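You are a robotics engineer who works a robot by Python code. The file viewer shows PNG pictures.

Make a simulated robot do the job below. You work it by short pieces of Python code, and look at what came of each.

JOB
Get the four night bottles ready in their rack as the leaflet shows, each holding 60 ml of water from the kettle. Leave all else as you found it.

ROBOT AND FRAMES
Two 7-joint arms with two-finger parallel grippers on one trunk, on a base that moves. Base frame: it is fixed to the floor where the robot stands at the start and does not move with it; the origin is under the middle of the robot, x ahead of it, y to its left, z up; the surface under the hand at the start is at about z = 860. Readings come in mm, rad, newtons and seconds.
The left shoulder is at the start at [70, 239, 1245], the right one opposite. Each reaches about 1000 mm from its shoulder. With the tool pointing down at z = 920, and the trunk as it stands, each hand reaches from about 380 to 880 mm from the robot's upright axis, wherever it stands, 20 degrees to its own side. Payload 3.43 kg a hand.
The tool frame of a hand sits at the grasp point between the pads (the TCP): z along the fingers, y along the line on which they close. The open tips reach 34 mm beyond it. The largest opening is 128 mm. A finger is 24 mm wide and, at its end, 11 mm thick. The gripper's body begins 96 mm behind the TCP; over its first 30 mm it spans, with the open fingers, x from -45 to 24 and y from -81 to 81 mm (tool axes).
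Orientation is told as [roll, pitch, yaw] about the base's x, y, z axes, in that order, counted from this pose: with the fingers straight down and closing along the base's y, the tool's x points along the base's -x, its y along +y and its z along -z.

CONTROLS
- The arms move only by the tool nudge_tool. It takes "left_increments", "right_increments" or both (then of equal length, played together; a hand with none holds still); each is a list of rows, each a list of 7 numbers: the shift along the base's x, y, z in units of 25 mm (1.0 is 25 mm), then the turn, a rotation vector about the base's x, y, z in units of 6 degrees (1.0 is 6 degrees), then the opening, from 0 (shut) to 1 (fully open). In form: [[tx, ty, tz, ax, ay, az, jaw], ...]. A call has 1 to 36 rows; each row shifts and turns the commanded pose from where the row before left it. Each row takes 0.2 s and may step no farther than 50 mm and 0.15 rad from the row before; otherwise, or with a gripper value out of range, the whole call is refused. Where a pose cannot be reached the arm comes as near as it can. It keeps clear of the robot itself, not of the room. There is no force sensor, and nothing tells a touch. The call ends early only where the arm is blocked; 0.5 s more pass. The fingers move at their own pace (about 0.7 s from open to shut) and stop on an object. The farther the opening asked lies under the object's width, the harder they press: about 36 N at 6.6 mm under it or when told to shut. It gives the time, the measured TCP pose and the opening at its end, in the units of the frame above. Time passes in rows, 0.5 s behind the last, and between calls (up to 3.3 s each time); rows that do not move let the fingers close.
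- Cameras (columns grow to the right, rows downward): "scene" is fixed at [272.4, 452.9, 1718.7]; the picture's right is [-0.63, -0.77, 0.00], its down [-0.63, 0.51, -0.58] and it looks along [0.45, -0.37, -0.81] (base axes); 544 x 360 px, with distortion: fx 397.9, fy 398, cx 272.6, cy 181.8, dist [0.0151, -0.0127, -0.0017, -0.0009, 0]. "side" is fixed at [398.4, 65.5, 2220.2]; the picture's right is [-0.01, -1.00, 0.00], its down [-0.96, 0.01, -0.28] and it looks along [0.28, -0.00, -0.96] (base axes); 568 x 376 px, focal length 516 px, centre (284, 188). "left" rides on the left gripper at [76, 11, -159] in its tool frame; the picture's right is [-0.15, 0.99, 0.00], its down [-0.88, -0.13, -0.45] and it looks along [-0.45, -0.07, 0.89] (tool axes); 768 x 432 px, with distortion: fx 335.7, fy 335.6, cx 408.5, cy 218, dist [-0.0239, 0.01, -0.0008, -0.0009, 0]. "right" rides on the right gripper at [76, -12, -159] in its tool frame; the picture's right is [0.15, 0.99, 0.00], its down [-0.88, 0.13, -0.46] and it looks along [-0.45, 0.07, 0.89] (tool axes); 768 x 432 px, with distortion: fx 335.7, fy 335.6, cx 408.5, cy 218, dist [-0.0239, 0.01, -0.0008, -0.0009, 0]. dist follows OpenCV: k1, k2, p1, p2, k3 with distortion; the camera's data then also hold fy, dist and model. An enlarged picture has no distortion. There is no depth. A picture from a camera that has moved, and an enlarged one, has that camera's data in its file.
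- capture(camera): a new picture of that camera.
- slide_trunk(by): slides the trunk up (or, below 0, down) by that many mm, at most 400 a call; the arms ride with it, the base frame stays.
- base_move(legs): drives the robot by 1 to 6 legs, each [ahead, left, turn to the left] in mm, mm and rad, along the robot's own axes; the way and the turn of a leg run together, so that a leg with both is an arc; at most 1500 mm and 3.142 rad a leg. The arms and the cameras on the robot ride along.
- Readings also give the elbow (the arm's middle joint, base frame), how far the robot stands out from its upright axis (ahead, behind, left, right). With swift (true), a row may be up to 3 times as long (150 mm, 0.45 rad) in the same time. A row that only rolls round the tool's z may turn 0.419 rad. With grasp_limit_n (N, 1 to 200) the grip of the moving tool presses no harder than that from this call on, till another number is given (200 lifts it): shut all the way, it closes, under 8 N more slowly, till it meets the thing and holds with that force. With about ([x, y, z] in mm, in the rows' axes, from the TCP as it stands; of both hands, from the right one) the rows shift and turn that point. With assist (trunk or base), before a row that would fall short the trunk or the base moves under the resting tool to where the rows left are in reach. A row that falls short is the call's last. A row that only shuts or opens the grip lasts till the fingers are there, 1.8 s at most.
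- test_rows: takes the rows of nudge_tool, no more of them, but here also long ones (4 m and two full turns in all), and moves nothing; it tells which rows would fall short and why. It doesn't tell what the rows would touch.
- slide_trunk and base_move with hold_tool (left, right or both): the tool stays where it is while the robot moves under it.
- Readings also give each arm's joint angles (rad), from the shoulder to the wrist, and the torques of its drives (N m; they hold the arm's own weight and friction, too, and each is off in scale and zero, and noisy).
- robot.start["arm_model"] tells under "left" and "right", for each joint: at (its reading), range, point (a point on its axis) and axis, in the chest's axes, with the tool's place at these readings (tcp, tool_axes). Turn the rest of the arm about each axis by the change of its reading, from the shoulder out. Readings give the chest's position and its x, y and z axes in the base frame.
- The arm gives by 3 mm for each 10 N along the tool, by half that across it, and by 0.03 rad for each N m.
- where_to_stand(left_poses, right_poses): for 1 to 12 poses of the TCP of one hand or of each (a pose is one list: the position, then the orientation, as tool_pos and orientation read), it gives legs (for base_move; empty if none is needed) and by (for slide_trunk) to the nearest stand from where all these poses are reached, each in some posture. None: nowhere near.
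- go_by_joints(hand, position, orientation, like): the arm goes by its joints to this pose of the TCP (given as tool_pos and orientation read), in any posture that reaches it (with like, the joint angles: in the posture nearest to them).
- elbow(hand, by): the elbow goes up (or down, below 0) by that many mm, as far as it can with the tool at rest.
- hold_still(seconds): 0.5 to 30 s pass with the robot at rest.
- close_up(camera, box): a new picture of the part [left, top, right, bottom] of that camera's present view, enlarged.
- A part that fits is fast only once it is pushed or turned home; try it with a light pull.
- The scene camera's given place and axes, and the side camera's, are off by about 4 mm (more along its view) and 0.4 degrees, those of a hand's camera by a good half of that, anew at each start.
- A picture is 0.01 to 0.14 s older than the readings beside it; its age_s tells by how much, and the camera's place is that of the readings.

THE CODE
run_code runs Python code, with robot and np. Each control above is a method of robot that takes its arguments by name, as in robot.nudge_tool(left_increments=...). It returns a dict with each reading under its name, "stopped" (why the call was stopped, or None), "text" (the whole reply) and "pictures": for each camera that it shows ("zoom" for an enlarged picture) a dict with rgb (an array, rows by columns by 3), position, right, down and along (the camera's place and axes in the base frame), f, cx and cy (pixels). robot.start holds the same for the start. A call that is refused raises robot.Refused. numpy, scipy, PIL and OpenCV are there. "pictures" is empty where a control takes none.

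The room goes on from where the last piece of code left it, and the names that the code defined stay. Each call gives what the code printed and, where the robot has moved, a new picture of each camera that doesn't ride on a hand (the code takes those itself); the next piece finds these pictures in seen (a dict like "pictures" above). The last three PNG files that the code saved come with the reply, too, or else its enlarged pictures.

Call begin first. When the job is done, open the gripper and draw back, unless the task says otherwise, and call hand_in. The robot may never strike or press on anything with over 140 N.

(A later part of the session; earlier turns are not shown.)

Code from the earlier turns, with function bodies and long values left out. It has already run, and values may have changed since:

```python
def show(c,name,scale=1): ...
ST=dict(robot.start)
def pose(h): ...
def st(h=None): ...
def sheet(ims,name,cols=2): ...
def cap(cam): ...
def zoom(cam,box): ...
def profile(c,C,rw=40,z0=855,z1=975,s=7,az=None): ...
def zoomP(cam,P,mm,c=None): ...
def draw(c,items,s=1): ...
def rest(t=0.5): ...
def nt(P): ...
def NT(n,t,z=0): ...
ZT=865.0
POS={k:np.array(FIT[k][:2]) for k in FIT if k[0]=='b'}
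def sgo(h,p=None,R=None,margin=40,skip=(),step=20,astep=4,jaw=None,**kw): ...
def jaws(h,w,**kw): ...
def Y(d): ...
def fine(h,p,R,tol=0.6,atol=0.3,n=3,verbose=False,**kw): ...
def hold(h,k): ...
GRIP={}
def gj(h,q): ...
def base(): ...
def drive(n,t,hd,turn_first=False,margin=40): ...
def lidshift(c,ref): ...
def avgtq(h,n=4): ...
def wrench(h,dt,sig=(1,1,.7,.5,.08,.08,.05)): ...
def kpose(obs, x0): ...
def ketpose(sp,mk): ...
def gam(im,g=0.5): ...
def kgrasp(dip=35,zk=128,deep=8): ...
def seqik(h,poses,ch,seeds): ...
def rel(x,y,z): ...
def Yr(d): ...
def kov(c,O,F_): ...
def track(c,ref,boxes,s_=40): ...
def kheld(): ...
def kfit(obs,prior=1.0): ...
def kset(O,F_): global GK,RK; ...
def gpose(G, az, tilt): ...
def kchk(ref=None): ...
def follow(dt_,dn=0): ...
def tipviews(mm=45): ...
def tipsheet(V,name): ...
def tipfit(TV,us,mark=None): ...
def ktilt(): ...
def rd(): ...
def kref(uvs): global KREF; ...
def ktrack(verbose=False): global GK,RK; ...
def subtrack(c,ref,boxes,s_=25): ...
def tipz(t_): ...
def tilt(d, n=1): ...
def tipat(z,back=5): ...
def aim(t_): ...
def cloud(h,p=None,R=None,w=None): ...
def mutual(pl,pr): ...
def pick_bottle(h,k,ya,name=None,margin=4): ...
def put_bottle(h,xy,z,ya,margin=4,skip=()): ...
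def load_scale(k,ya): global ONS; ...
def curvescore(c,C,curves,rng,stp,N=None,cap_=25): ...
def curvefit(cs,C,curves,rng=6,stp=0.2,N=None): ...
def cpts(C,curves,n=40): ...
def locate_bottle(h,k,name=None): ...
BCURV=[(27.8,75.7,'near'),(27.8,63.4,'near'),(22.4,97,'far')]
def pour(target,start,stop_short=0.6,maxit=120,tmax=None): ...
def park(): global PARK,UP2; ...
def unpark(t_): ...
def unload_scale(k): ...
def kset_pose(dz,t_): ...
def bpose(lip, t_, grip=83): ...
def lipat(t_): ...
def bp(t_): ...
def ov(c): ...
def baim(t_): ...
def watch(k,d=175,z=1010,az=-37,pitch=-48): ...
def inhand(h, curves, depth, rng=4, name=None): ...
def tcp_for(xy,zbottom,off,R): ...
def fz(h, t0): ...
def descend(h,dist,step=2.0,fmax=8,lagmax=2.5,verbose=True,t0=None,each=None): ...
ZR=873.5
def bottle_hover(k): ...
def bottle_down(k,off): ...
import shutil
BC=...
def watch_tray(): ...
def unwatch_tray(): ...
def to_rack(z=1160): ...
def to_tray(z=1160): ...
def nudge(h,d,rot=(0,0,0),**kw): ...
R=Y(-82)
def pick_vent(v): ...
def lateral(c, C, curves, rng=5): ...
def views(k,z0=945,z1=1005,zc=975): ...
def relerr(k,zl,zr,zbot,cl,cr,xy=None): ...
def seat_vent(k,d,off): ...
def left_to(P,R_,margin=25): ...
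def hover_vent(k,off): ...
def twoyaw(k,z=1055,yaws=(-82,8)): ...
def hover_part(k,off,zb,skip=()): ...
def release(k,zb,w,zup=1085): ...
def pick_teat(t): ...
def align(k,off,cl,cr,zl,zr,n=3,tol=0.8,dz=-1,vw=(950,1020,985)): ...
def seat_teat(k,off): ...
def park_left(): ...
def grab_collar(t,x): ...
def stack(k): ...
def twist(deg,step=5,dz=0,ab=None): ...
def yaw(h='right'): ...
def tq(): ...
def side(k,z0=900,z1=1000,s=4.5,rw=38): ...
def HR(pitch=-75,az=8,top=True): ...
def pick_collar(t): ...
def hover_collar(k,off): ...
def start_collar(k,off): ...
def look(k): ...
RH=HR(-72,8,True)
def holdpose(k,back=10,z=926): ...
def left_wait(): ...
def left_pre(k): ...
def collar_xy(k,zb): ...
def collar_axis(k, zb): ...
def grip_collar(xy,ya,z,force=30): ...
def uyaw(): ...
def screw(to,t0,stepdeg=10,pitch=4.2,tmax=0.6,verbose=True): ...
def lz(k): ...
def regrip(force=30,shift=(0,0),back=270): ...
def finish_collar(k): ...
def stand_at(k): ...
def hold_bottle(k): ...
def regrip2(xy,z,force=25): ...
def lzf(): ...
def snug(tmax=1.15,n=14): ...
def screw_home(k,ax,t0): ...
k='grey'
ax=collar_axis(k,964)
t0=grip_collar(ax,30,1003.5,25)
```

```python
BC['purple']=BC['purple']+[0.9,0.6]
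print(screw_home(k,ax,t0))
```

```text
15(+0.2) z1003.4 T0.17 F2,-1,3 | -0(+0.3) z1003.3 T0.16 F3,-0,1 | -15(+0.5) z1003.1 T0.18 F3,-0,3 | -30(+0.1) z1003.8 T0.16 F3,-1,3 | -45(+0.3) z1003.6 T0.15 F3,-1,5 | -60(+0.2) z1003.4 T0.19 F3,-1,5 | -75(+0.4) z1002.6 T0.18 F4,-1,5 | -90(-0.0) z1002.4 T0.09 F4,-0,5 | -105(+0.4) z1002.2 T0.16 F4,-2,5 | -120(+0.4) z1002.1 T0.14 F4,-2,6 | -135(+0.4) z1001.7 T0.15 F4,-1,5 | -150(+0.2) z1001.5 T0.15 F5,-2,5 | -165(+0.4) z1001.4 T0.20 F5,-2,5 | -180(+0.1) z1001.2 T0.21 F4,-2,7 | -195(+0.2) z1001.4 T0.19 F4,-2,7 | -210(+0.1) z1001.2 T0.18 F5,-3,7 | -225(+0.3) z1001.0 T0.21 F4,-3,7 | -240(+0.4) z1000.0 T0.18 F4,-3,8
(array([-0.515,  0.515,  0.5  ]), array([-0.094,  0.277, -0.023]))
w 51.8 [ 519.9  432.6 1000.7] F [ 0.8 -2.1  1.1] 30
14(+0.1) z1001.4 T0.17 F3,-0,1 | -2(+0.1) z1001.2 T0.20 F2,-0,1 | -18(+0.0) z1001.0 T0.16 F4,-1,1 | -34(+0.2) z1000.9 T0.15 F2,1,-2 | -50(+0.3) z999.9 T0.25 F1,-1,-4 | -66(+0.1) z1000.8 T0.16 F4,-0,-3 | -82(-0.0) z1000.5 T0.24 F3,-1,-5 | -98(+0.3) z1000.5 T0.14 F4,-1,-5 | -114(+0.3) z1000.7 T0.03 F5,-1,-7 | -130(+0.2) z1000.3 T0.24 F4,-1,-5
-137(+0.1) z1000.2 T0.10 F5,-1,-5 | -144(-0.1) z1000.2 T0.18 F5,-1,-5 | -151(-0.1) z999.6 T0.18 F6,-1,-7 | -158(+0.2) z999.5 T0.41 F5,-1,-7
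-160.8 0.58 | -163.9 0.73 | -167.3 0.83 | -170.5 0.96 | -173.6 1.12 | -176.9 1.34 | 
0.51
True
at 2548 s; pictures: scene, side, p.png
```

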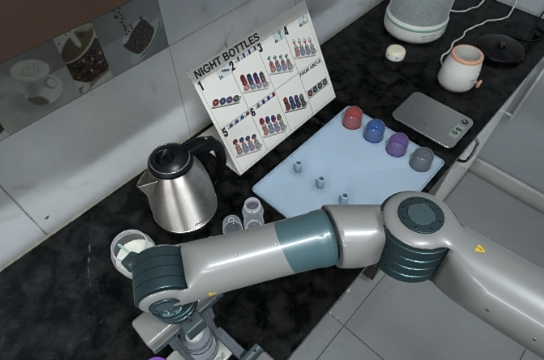

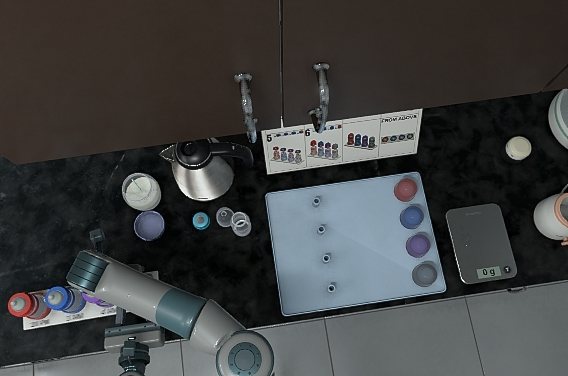

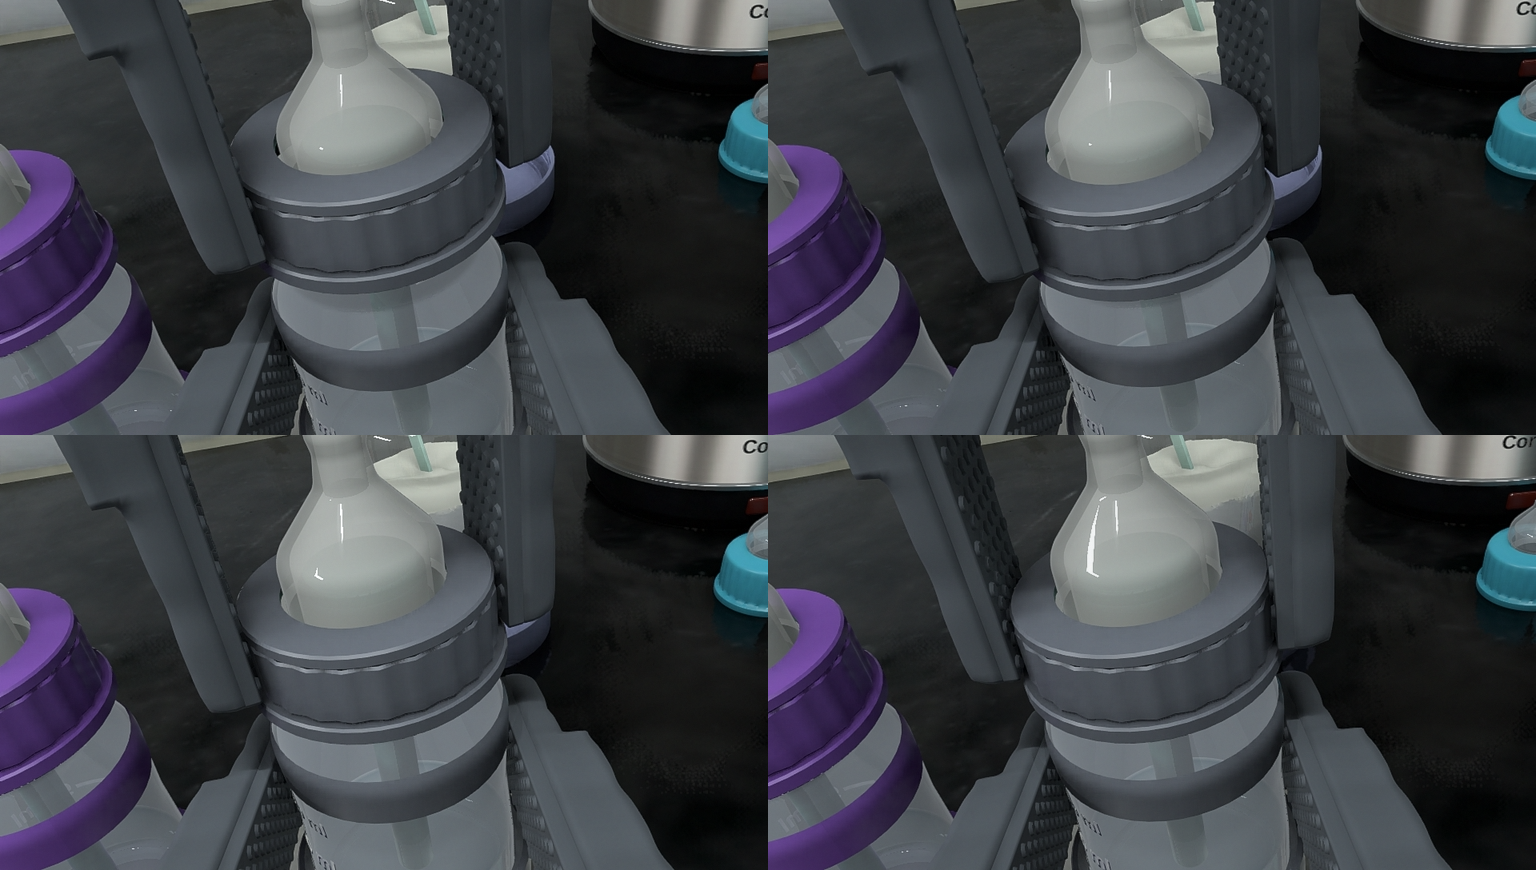

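```python
ims=[]
for i in range(4):
    twist(-2.2,3); tau=ST['right_joint torques'][6]; print(round(uyaw(),1),tau,end=' | '); ims.append(zoom('left',[330,130,490,220])['rgb'])
    if tau>1.6: break
twist(4.5,3); print(ST['right_joint torques'][6]); sheet(ims,'q.png',2)
finish_collar(k)
```

```text
-176.9 1.31 | -178.8 1.37 | -180.8 1.33 | -183.0 1.38 | 0.19
collar at [-1.6  0.5] 0.64
at 2562 s; pictures: scene, side, q.png, p.png, r.png
```

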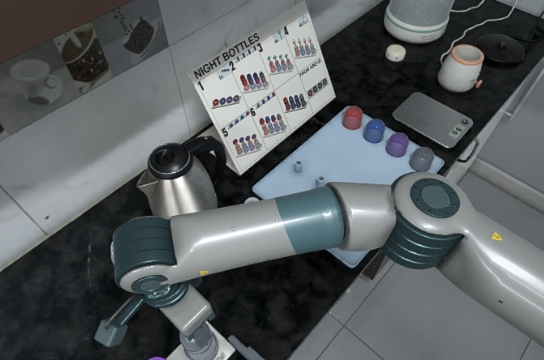

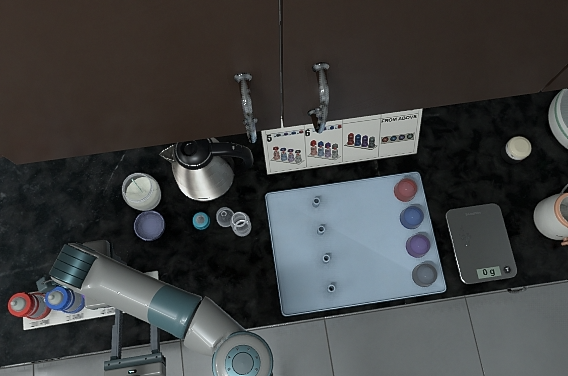

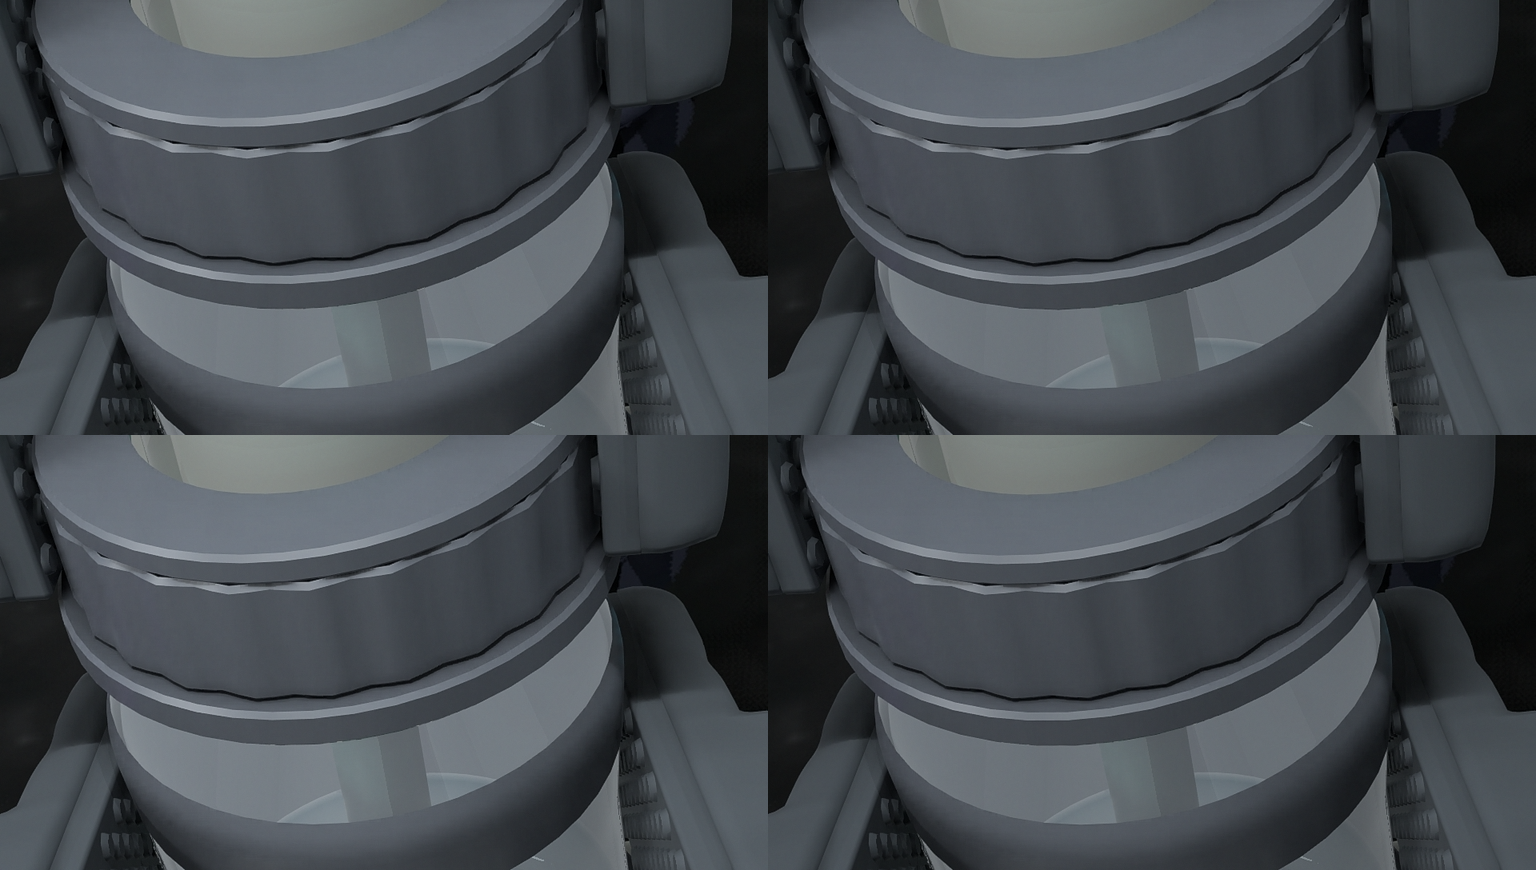

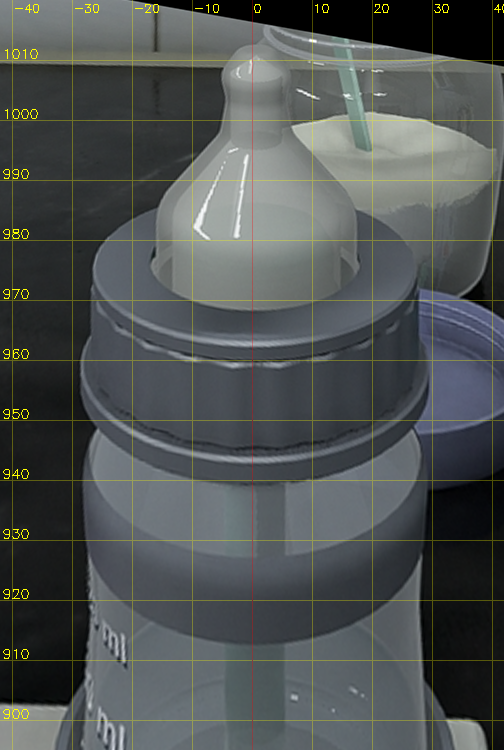

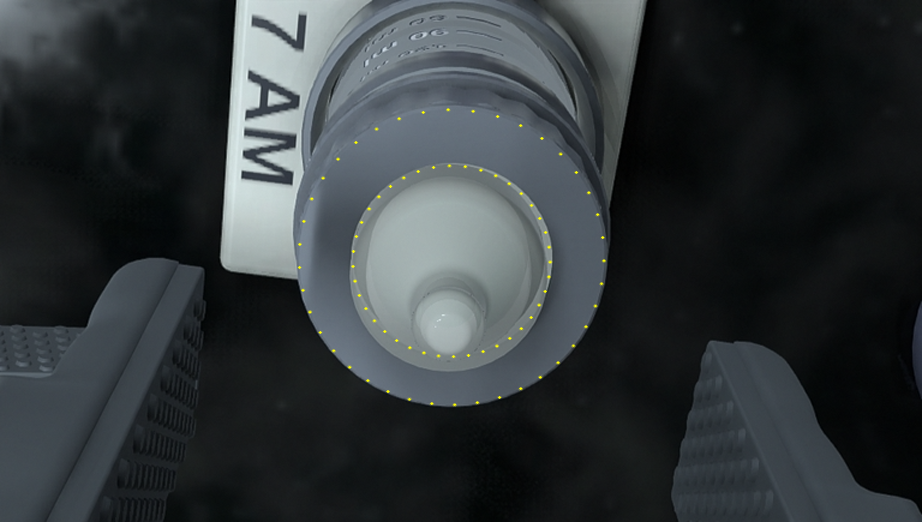

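```python
BC['grey']=BC['grey']+[-1.2,0.7]
def rehold(k):
    zl,e,lat=left_pre(k); P,_=holdpose(k,10,925); P=P+np.r_[e*np.clip(lat,-2,2)*0.5,0]
    sgo('left',P,RH,margin=6,skip=stack(k),step=8); fine('left',P,RH,tol=1.5,atol=.6,n=2)
    jaws('left',0,grasp_limit_n=8); jaws('left',0,grasp_limit_n=60); rest(); print(ST['left_grip_width'])
    ax=collar_axis(k,958.6); print(ax-BC[k]); return ax,grip_collar(ax,20,998.5,42)
def track(n=6,deg=2.5,tmax=1.6,box=[300,130,520,254]):
    ims=[zoom('left',box)['rgb']]
    for i in range(n):
        twist(-deg,3); tau=ST['right_joint torques'][6]; print(round(uyaw(),1),tau,end=' | '); rest(); ims.append(zoom('left',box)['rgb'])
        if tau>tmax: break
    return ims
ax,t0=rehold(k); ims=track(5); twist(3.5,3); print(ST['right_joint torques'][6]); sheet(ims,'q.png',2)
```

```text
lateral [ 0.19 -0.98] -0.4 0.5
54.3
-82 [-0.96 -0.28] -1.3 0.48
8 [ 0.29 -0.96] -1.0 0.55
[0.998 1.313]
(array([-0.142, -0.981, -0.4  ]), array([-0.074,  0.034, -0.34 ]))
w 51.9 [521.4 434.6 998.5] F [ 0.5 -2.5  0.4] q7 -2.34
19.1 0.86 | 17.7 1.38 | 15.4 1.59 | 12.9 1.73 | 0.67
at 2586 s; pictures: scene, side, q.png
```

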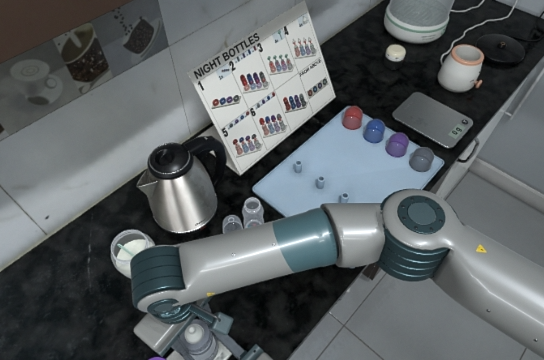

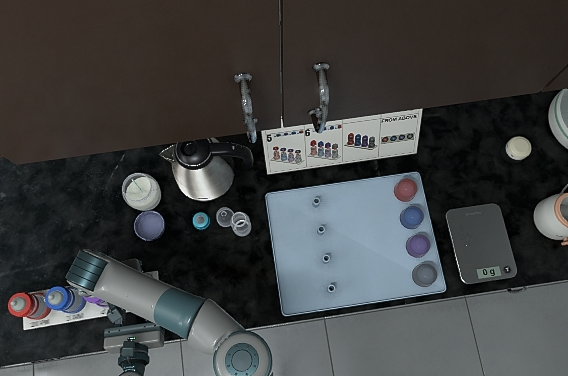

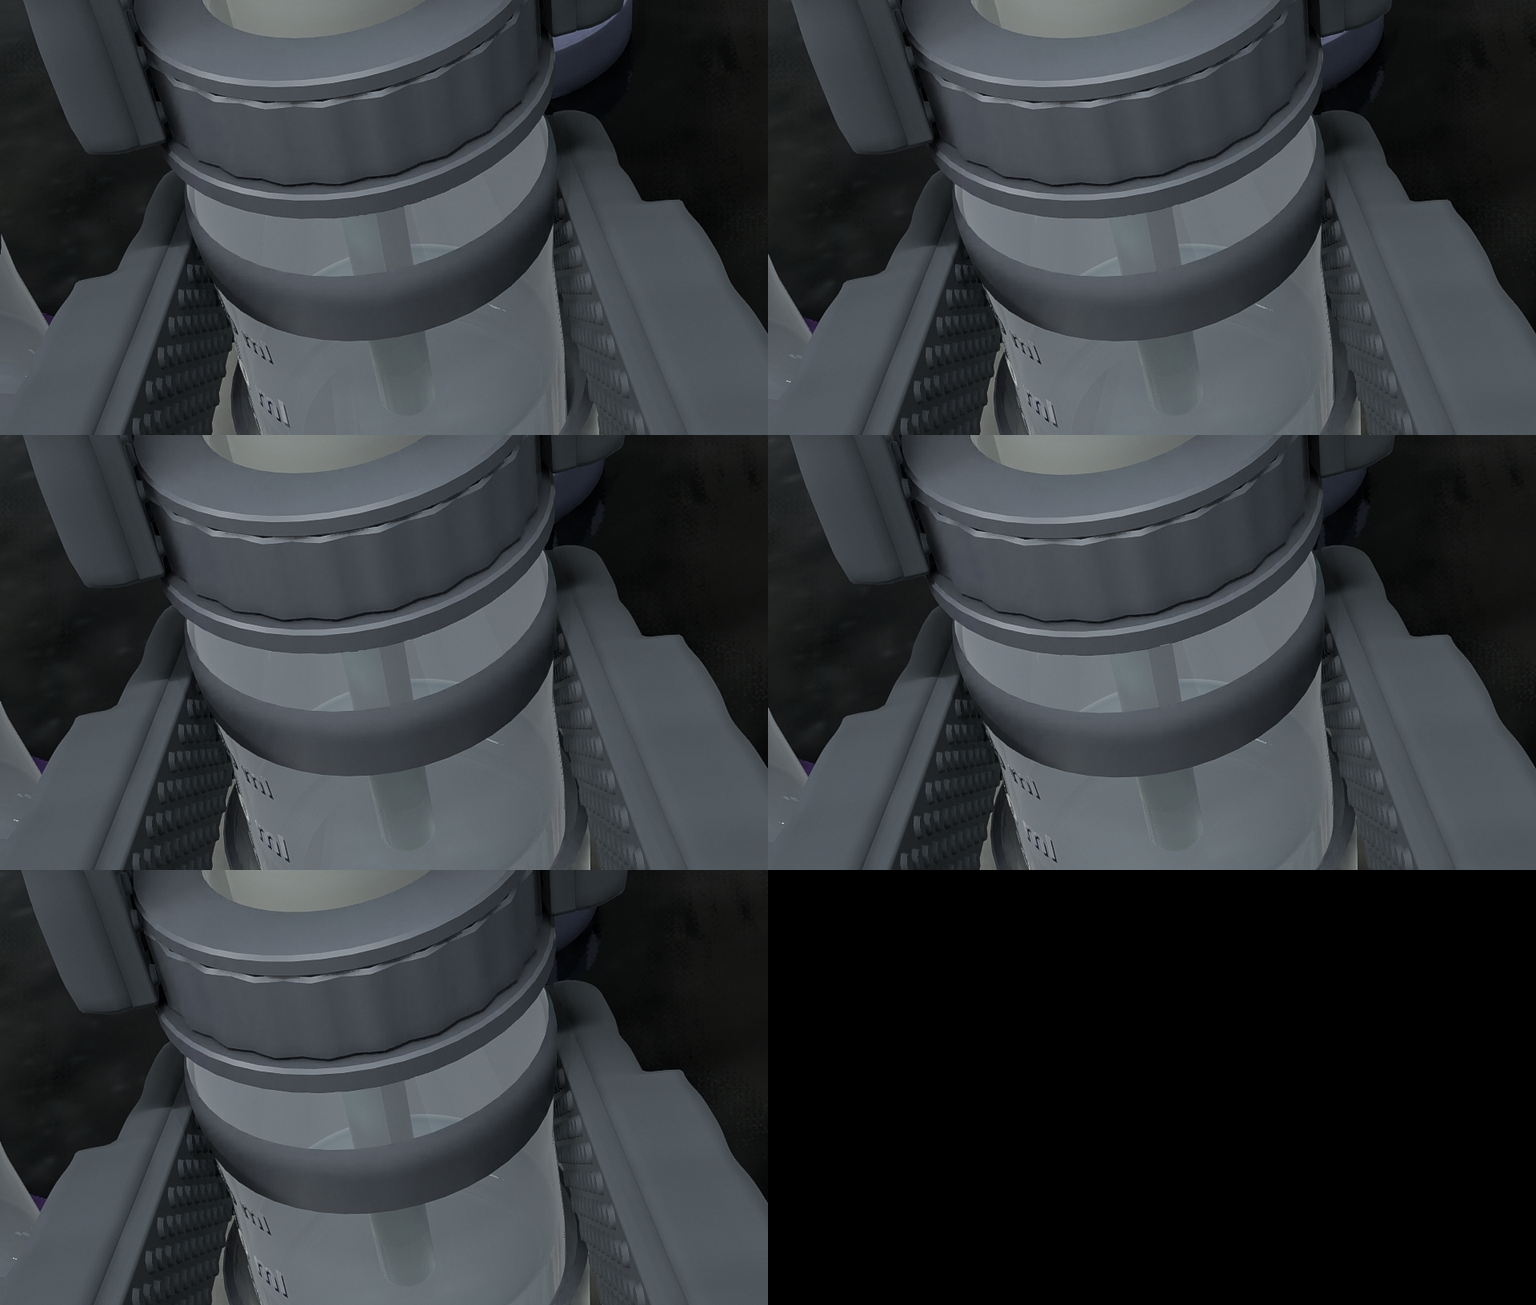

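```python
twist(1.5,2); finish_collar(k); shutil.copy('p.png','p0.png')
k='red'; stand_at(k)
sgo('right',[*BC[k],1140],R,margin=40)
ax,t0=rehold(k); ims=track(7,tmax=1.25); twist(3,3); print(ST['right_joint torques'][6]); sheet(ims[:1]+ims[-3:],'q.png',2)
```

```text
collar at [-1.  -0.3] 0.63
base n,t [-127.1  579.6] hd 7.68 clear [('left:c_red', 71), ('left:b_red', 73)]
lateral [ 0.19 -0.98] -0.5 0.89
54.5
-82 [-0.96 -0.29] 1.4 0.47
8 [ 0.29 -0.96] 0.6 0.42
[-1.186 -0.972]
(array([ 0.227, -0.445, -0.6  ]), array([ 0.029, -0.416,  0.119]))
w 51.9 [476.3 691.  999.1] F [ 0.6 -2.8  0.2] q7 -2.292
18.7 0.76 | 16.5 1.01 | 13.9 0.86 | 12.0 1.25 | 9.1 1.03 | 6.9 1.29 | 0.36
at 2636 s; pictures: scene, side, r.png, p0.png, q.png
```

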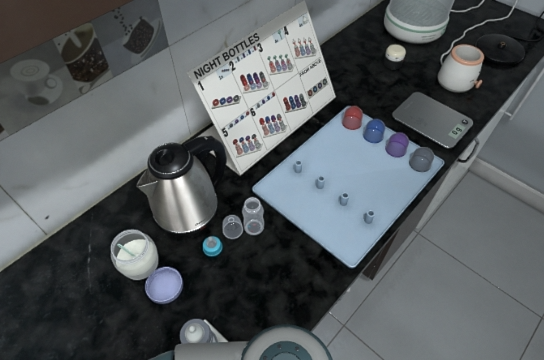

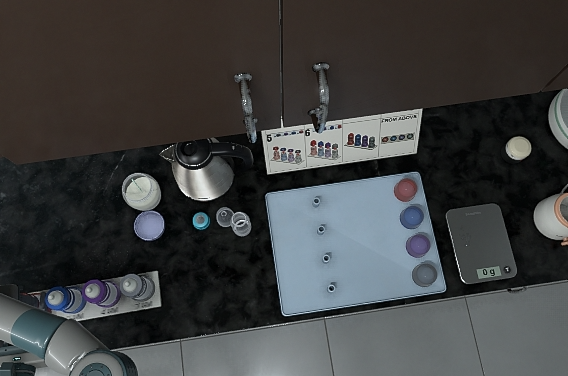

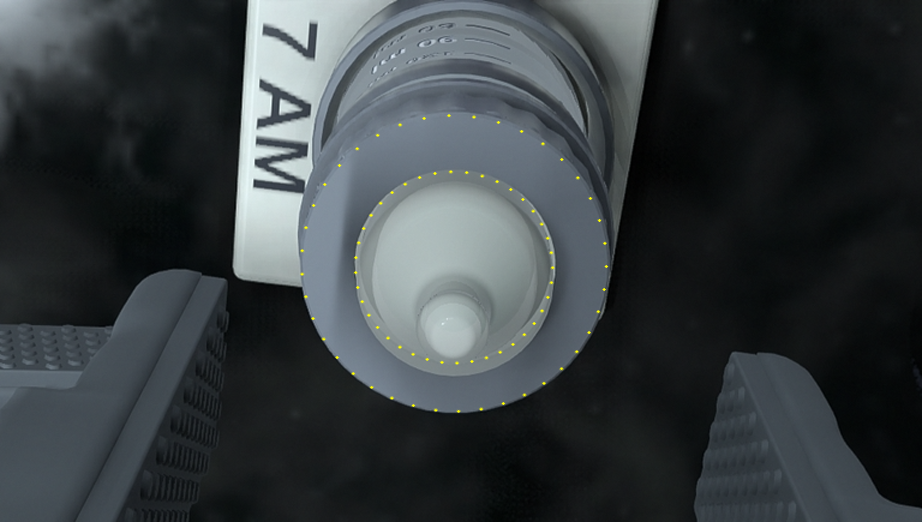

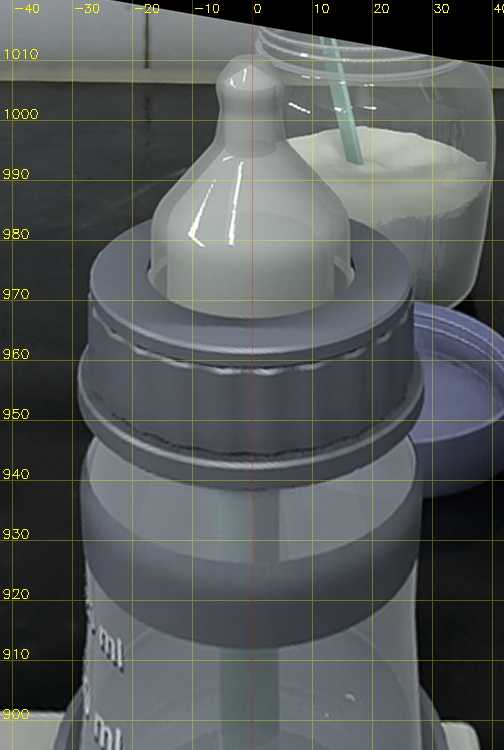

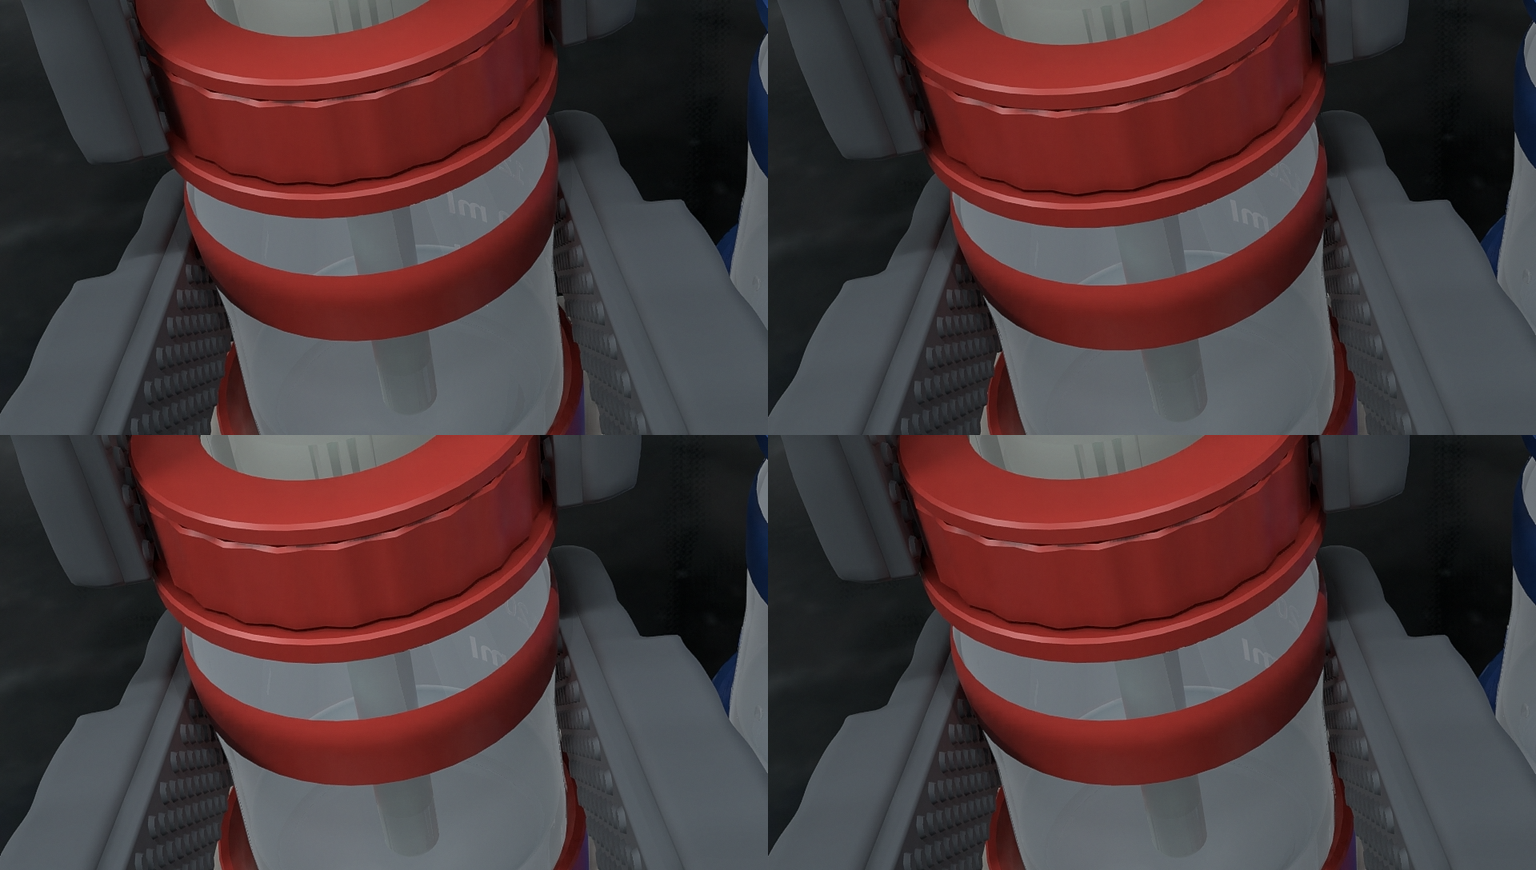

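```python
finish_collar(k)
def left_park2():
    b=nt(base()); left_wait(); sgo('left',NT(b[0]+570,b[1]+290,975),RH,margin=30); sgo('left',NT(b[0]+470,b[1]+520,1000),RH,margin=30)
def left_unpark2():
    b=nt(base()); sgo('left',NT(b[0]+570,b[1]+290,975),RH,margin=30); left_wait()
def to_tray2():
    p,_=pose('right'); sgo('right',[p[0],p[1],1150],R,margin=8)
    left_park2(); b=nt(base()); sgo('right',NT(b[0]+570,b[1]-140,1150),R,margin=40)
    drive(-30,60,8)
def to_rack2(k):
    p,_=pose('right'); sgo('right',[p[0],p[1],1150],R,margin=8); b=nt(base()); sgo('right',NT(b[0]+570,b[1]-140,1150),R,margin=40)
    drive(-130,nt(BC[k])[1]-30,8); left_unpark2()
BC['grey']=BC['grey']+[-0.3,0]; BC['red']=BC['red']+[-0.5,-0.3]
to_tray2(); st()
t='k_red'
sgo('right',[*POS[t],1060],R,margin=25,jaw=66/128.2); sgo('right',[*POS[t],985],R,margin=8,skip=(t,),step=12); rest()
KC=[(28.5,0,'all'),(28.5,3,'all')]
zr=zoomP('right',[*POS[t],890],50); x,q_=curvefit([zr],[*POS[t],ZT],KC,6,0.1); print(x,x-POS[t],q_)
show(draw(zr,cpts([*x,ZT],KC),1.5),'r.png')
```

```text
collar at [-2.9  0.5] 0.6
base n,t [-30.2  57.6] hd 7.85 clear [('left:c_red', 70), ('left:c_blue', 72)]
left [ 348.8  636.2 1001.8] [  -0.8   72.  -172.5] w 71.7 elb [-102.9, 719.1, 1301.4] q [0.803, 1.768, -1.635, 2.316, -0.829, -0.742, -0.902]
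right [ 543.1   -4.3 1147.6] [  0.    0.5 -81.7] w 65.6 elb [458.1, -326.8, 1312.3] q [1.688, 0.578, -1.4, 1.838, -1.412, 1.763, -0.295]
[ 776.515 -263.73 ] [ 1.1 -1.6] 0.67
at 2671 s; pictures: scene, side, p.png, r.png
```

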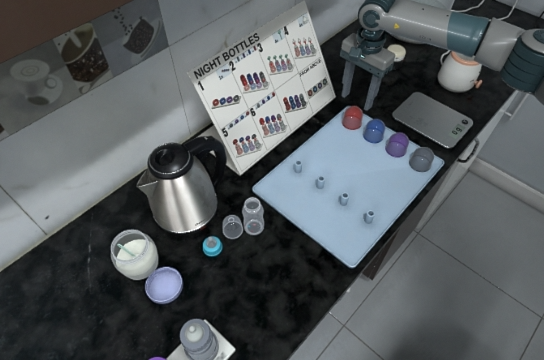

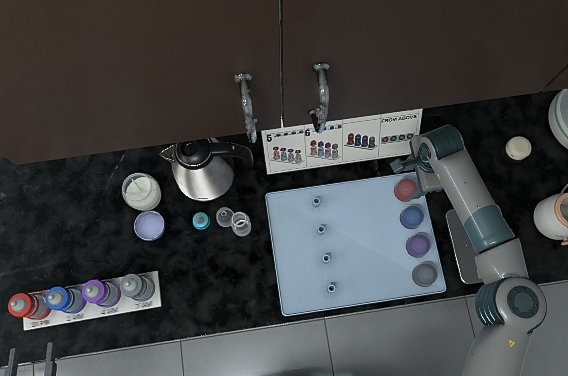

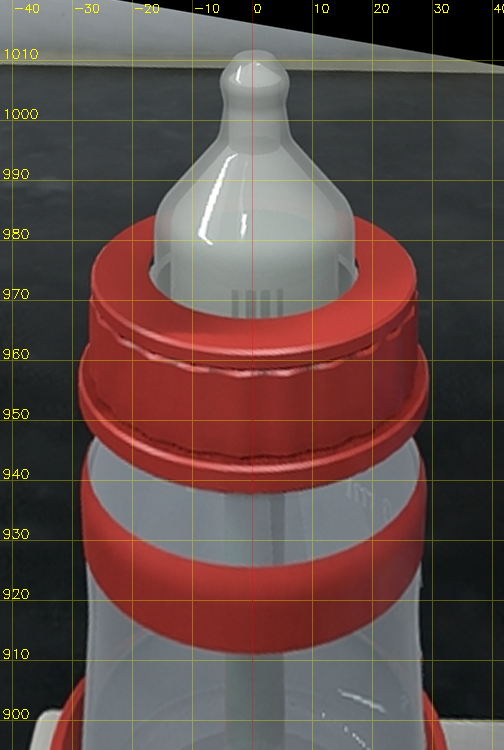

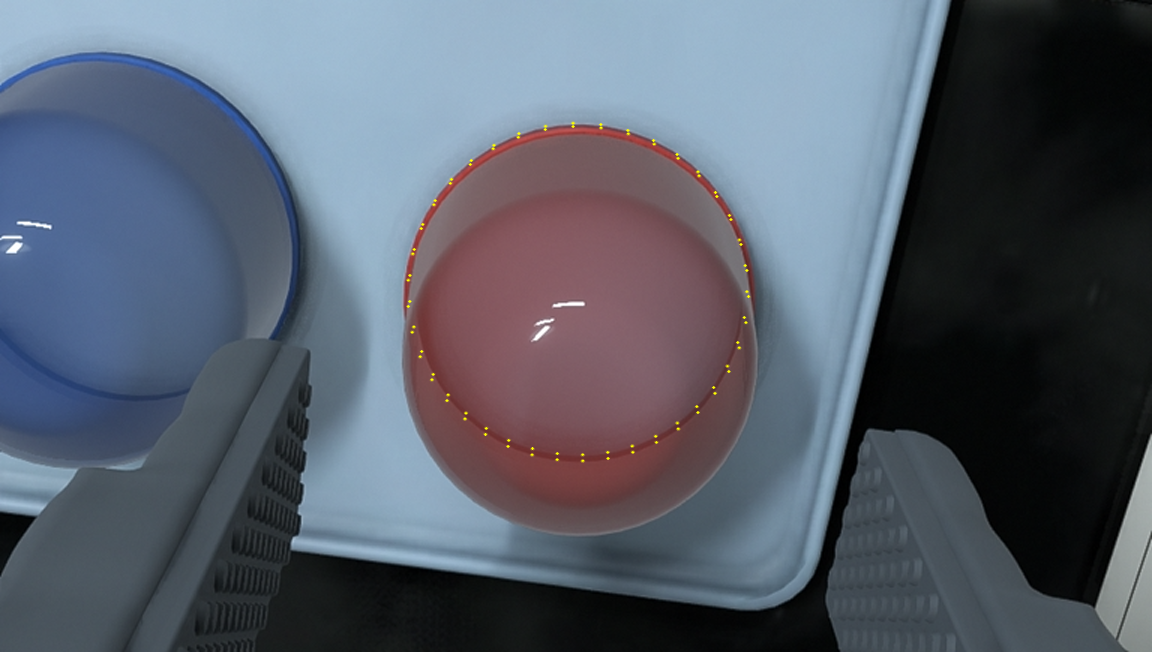

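```python
BC['red']=BC['red']+[-1.5,0.6]
KC=[(29.1,0.5,'near'),(28.2,1.5,'far')]
x,q_=curvefit([zr],[*POS[t],ZT],KC,6,0.1); print(x,x-POS[t],q_)
def grab_cap(t,x):
    POS[t]=x; Rk=Y(-37)
    sgo('right',[*x,975],Rk,margin=5,skip=(t,),step=8,jaw=72/128.2); fine('right',np.r_[x,975],Rk,tol=1.5,atol=.6,n=2)
    sgo('right',[*x,910],Rk,margin=3,skip=(t,),step=7); print(fine('right',np.r_[x,910],Rk,tol=1.6,atol=.6,n=2))
    jaws('right',0,grasp_limit_n=25); rest(); w=ST['right_grip_width']; print('w',w,pose('right')[0])
    if not 53<w<59: raise RuntimeError('bad grip')
    hold('right',t)
    sgo('right',[*x,935],Rk,margin=-10,skip=('tray',),step=6); sgo('right',[*x,1010],Rk,margin=5,step=12); sgo('right',[*x,1030],R,margin=15,step=12)
    off,q_=inhand('right',KC,GRIP['right'],name='ih.png'); print('off',off.round(1),q_,ST['right_grip_width']); off[1]=0.5
    return off
off=grab_cap(t,x)
```

```text
[ 777.015 -264.53 ] [ 1.6 -2.4] 0.55
(array([1.115, 0.37 , 0.2  ]), array([ 0.126, -0.023,  0.07 ]))
w 57.4 [ 775.7 -264.9  910. ]
off [ 0.   1.2 45. ] 0.57 57.4
at 2686 s; pictures: scene, side, ih.png
```

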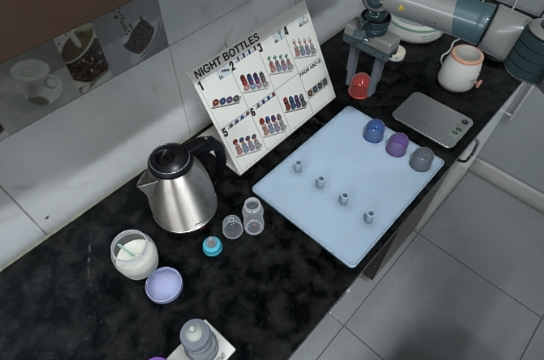

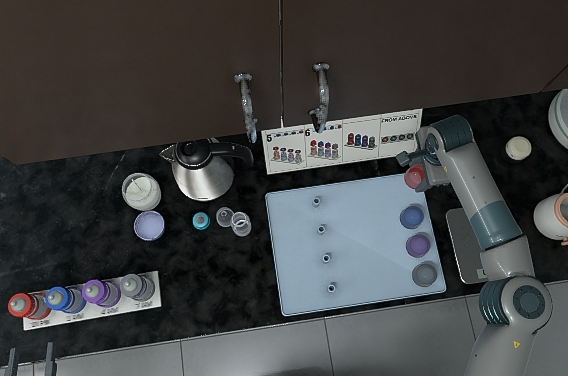

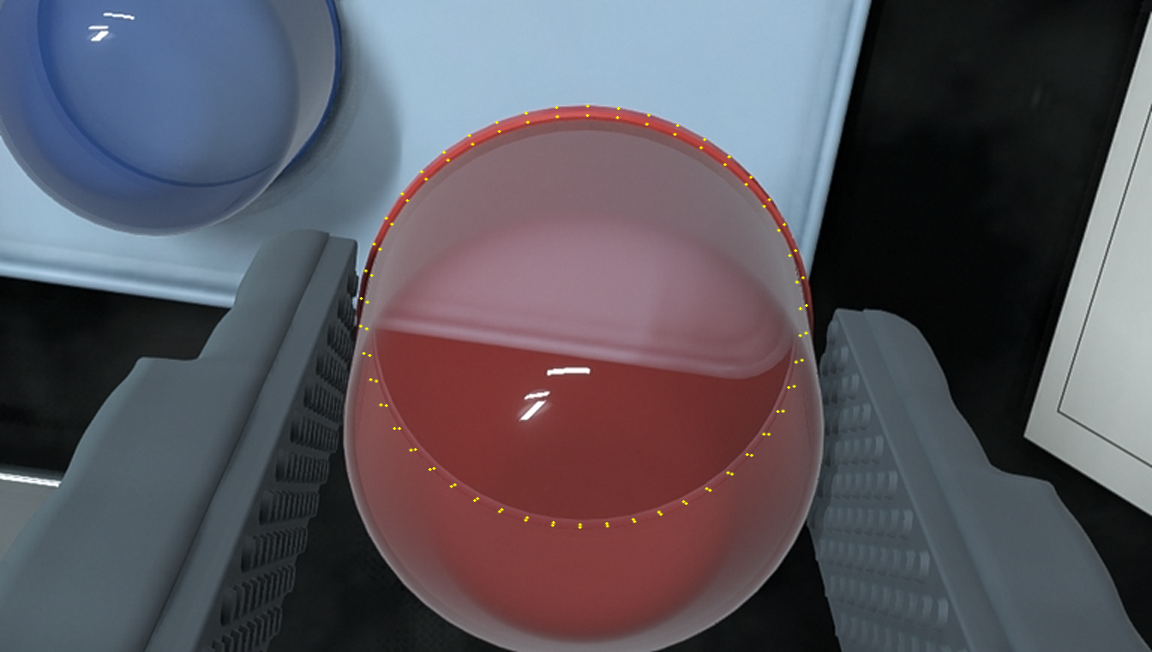

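```python
ZK=958.6
BOT=BCURV[:2]+[(28,ZK-ZR,'near'),(28,ZK-ZR+3,'near')]
KCL=[(29.1,0,'near'),(29.1,3,'near')]
def views2(k,z0=925,z1=1030):
    rest(); zl=zoomP('left',[*BC[k],975],62); zr=zoomP('right',[*BC[k],970],45)
    show(profile(zl,BC[k],42,z0,z1,7),'p.png'); show(draw(zr,cpts([*BC[k],ZR],BCURV[:1]),1.2),'r.png'); return zl,zr
def relerr2(k,zl,zr,zbot):
    A=[];b=[]
    for c,cv,rg in((zl,KCL,9),(zr,KC,5)):
        e,lb,q1=lateral(c,[*BC[k],ZR],BOT,rg); e2,lp,q2=lateral(c,[*BC[k],zbot],cv,rg)
        print('  e',e.round(2),'bottle',round(lb,2),q1,'part',round(lp,2),q2); A.append(e); b.append(lb-lp)
    return np.linalg.solve(np.array(A),np.array(b))
def hover_cap(k,off):
    Pp,_=holdpose(k,100); sgo('left',Pp,RH,margin=8,step=10)
    sgo('right',tcp_for(BC[k],1080,off,R),R,margin=40)
    T=tcp_for(BC[k],1024,off,R); sgo('right',T,R,margin=5,step=12); fine('right',T,R,tol=1.6,atol=.6,n=2)
    T=tcp_for(BC[k],984,off,R); print('mutual',mutual(pose('left'),(T,R))); sgo('right',T,R,margin=0,step=6,skip=stack(k)); print(fine('right',T,R,tol=2,atol=.6,n=1))
    zl,zr=views2(k); return zl,zr
k='red'; to_rack2(k); zl,zr=hover_cap(k,off); d=relerr2(k,zl,zr,pose('right')[0][2]-off[2]); print(d)
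```

```text
base n,t [-130.   577.2] hd 7.79 clear [('left:c_red', 76), ('left:c_blue', 77)]
mutual 45
(array([-0.778, -0.569, -0.502]), array([0.236, 0.38 , 0.104]))
  e [ 0.19 -0.98] bottle 1.75 0.57 part 1.85 0.64
  e [-0.96 -0.29] bottle 0.49 0.49 part -0.68 0.91
[-1.178 -0.122]
at 2714 s; pictures: scene, side, p.png, r.png
```

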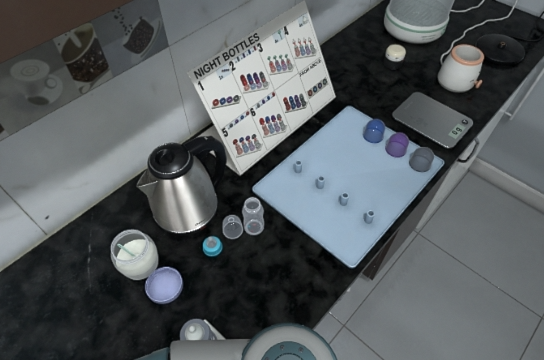

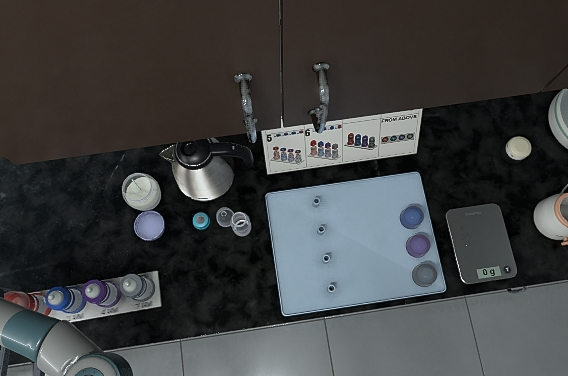

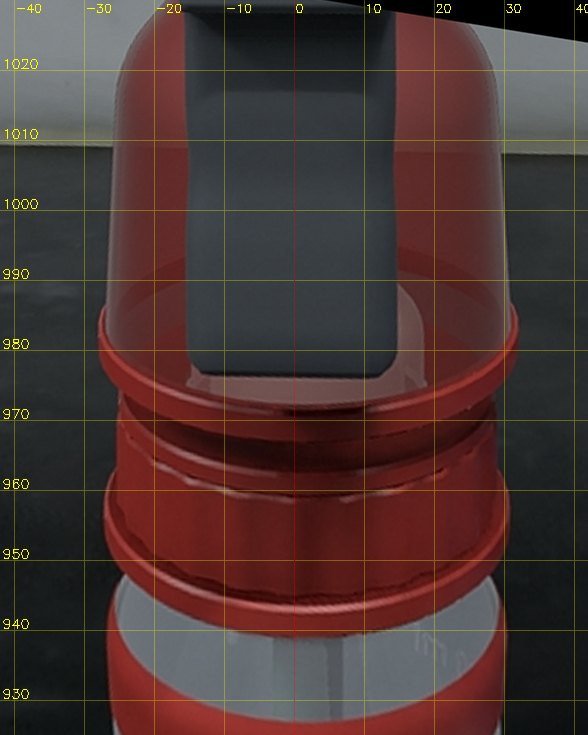

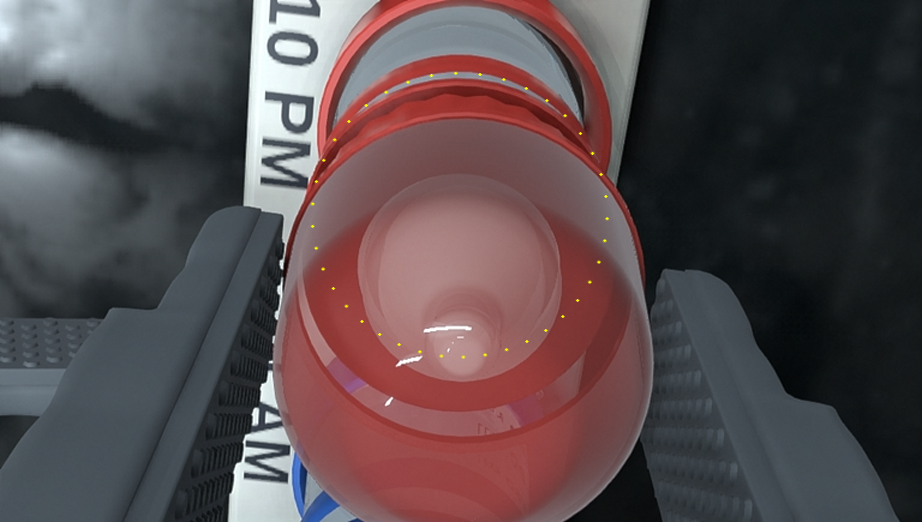

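```python
nudge('right',[-1.0,-0.1,0]); zl,zr=views2(k); d=relerr2(k,zl,zr,pose('right')[0][2]-off[2]); print(d)
if np.linalg.norm(d)<1.3:
    nudge('right',[d[0]*.6,d[1]*.6,-1])
    z,lag,f,t0=descend('right',26,step=1.8,fmax=8,lagmax=5); print('bottom',z-off[2],f.round(1)); zl,zr=views2(k)
```

```text
e [ 0.19 -0.98] bottle 1.75 0.57 part 1.02 0.67
  e [-0.95 -0.3 ] bottle -0.87 0.52 part -0.89 0.81
[ 0.197 -0.705]
z1027.7 lag-0.9 F-0.0 | z1025.9 lag-0.9 F-0.3 | z1023.5 lag-1.5 F0.4 | z1022.3 lag-0.9 F-0.0 | z1020.0 lag-1.4 F-0.1 | z1018.1 lag-1.5 F0.2 | z1016.7 lag-1.1 F-0.4 | z1015.8 lag-0.2 F0.1 | z1013.0 lag-1.2 F0.1 | z1010.9 lag-1.5 F-0.2 | z1010.0 lag-0.6 F0.3 | z1009.8 lag1.0 F3.6 | z1010.1 lag3.1 F6.8 | z1010.1 lag4.9 F9.2
bottom 965.1024868765353 [ 0.1 -0.   9.2]
at 2723 s; pictures: scene, side, p.png, r.png
```

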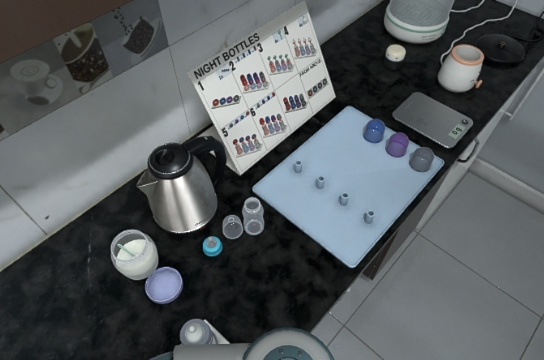

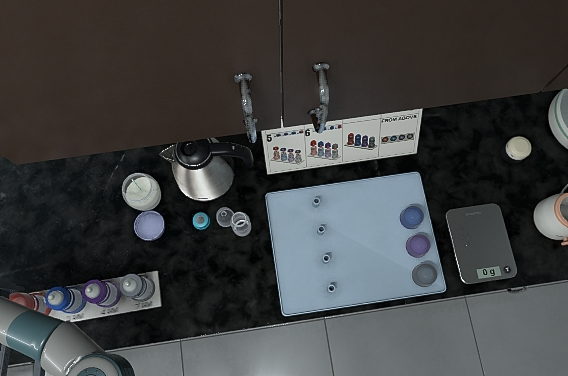

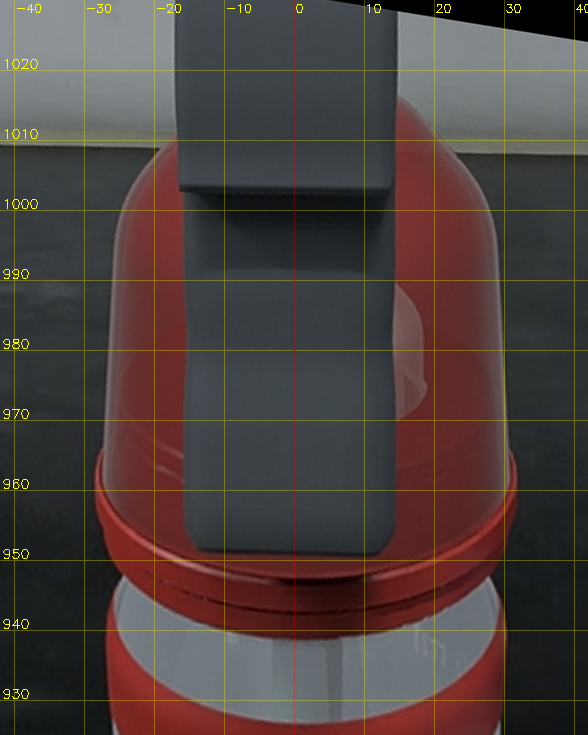

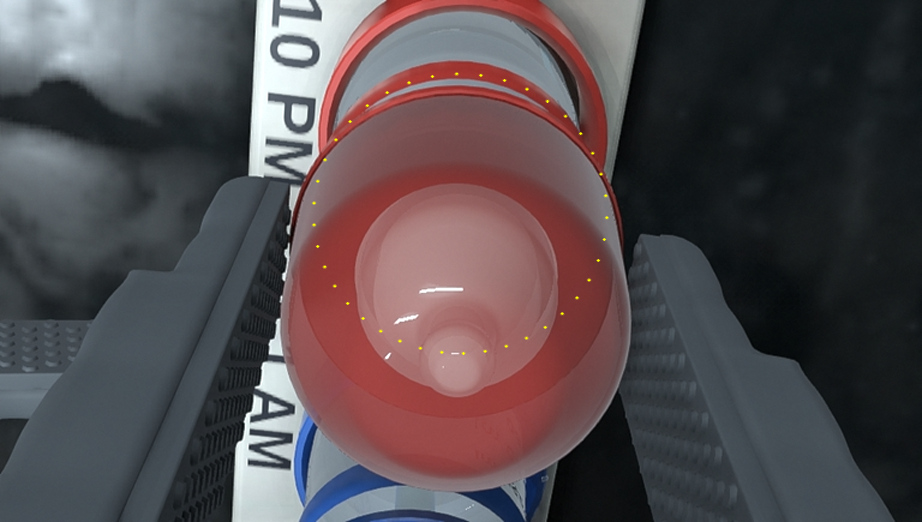

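```python
def side2(k): rest(); return profile(zoomP('left',[*BC[k],950],42),BC[k],36,905,985,7)
ims=[side2(k)]
z,lag,f,t0=descend('right',9,step=1.5,fmax=21,lagmax=12,t0=t0); ims.append(side2(k))
up_=f[2]/2.0+4; nudge('right',[0,0,up_/2]); nudge('right',[0,0,up_/2]); print(pose('right')[0],fz('right',t0).round(1)); ims.append(side2(k)); sheet(ims,'p.png',3)
```

```text
z1010.1 lag1.6 F11.2 | z1009.9 lag2.9 F14.5 | z1009.7 lag4.2 F18.3 | z1009.6 lag5.6 F20.1 | z1006.9 lag4.4 F21.7
[ 473.5  691.8 1009.9] [ 3.4  1.5 -3.3]
at 2728 s; pictures: scene, side, p.png
```

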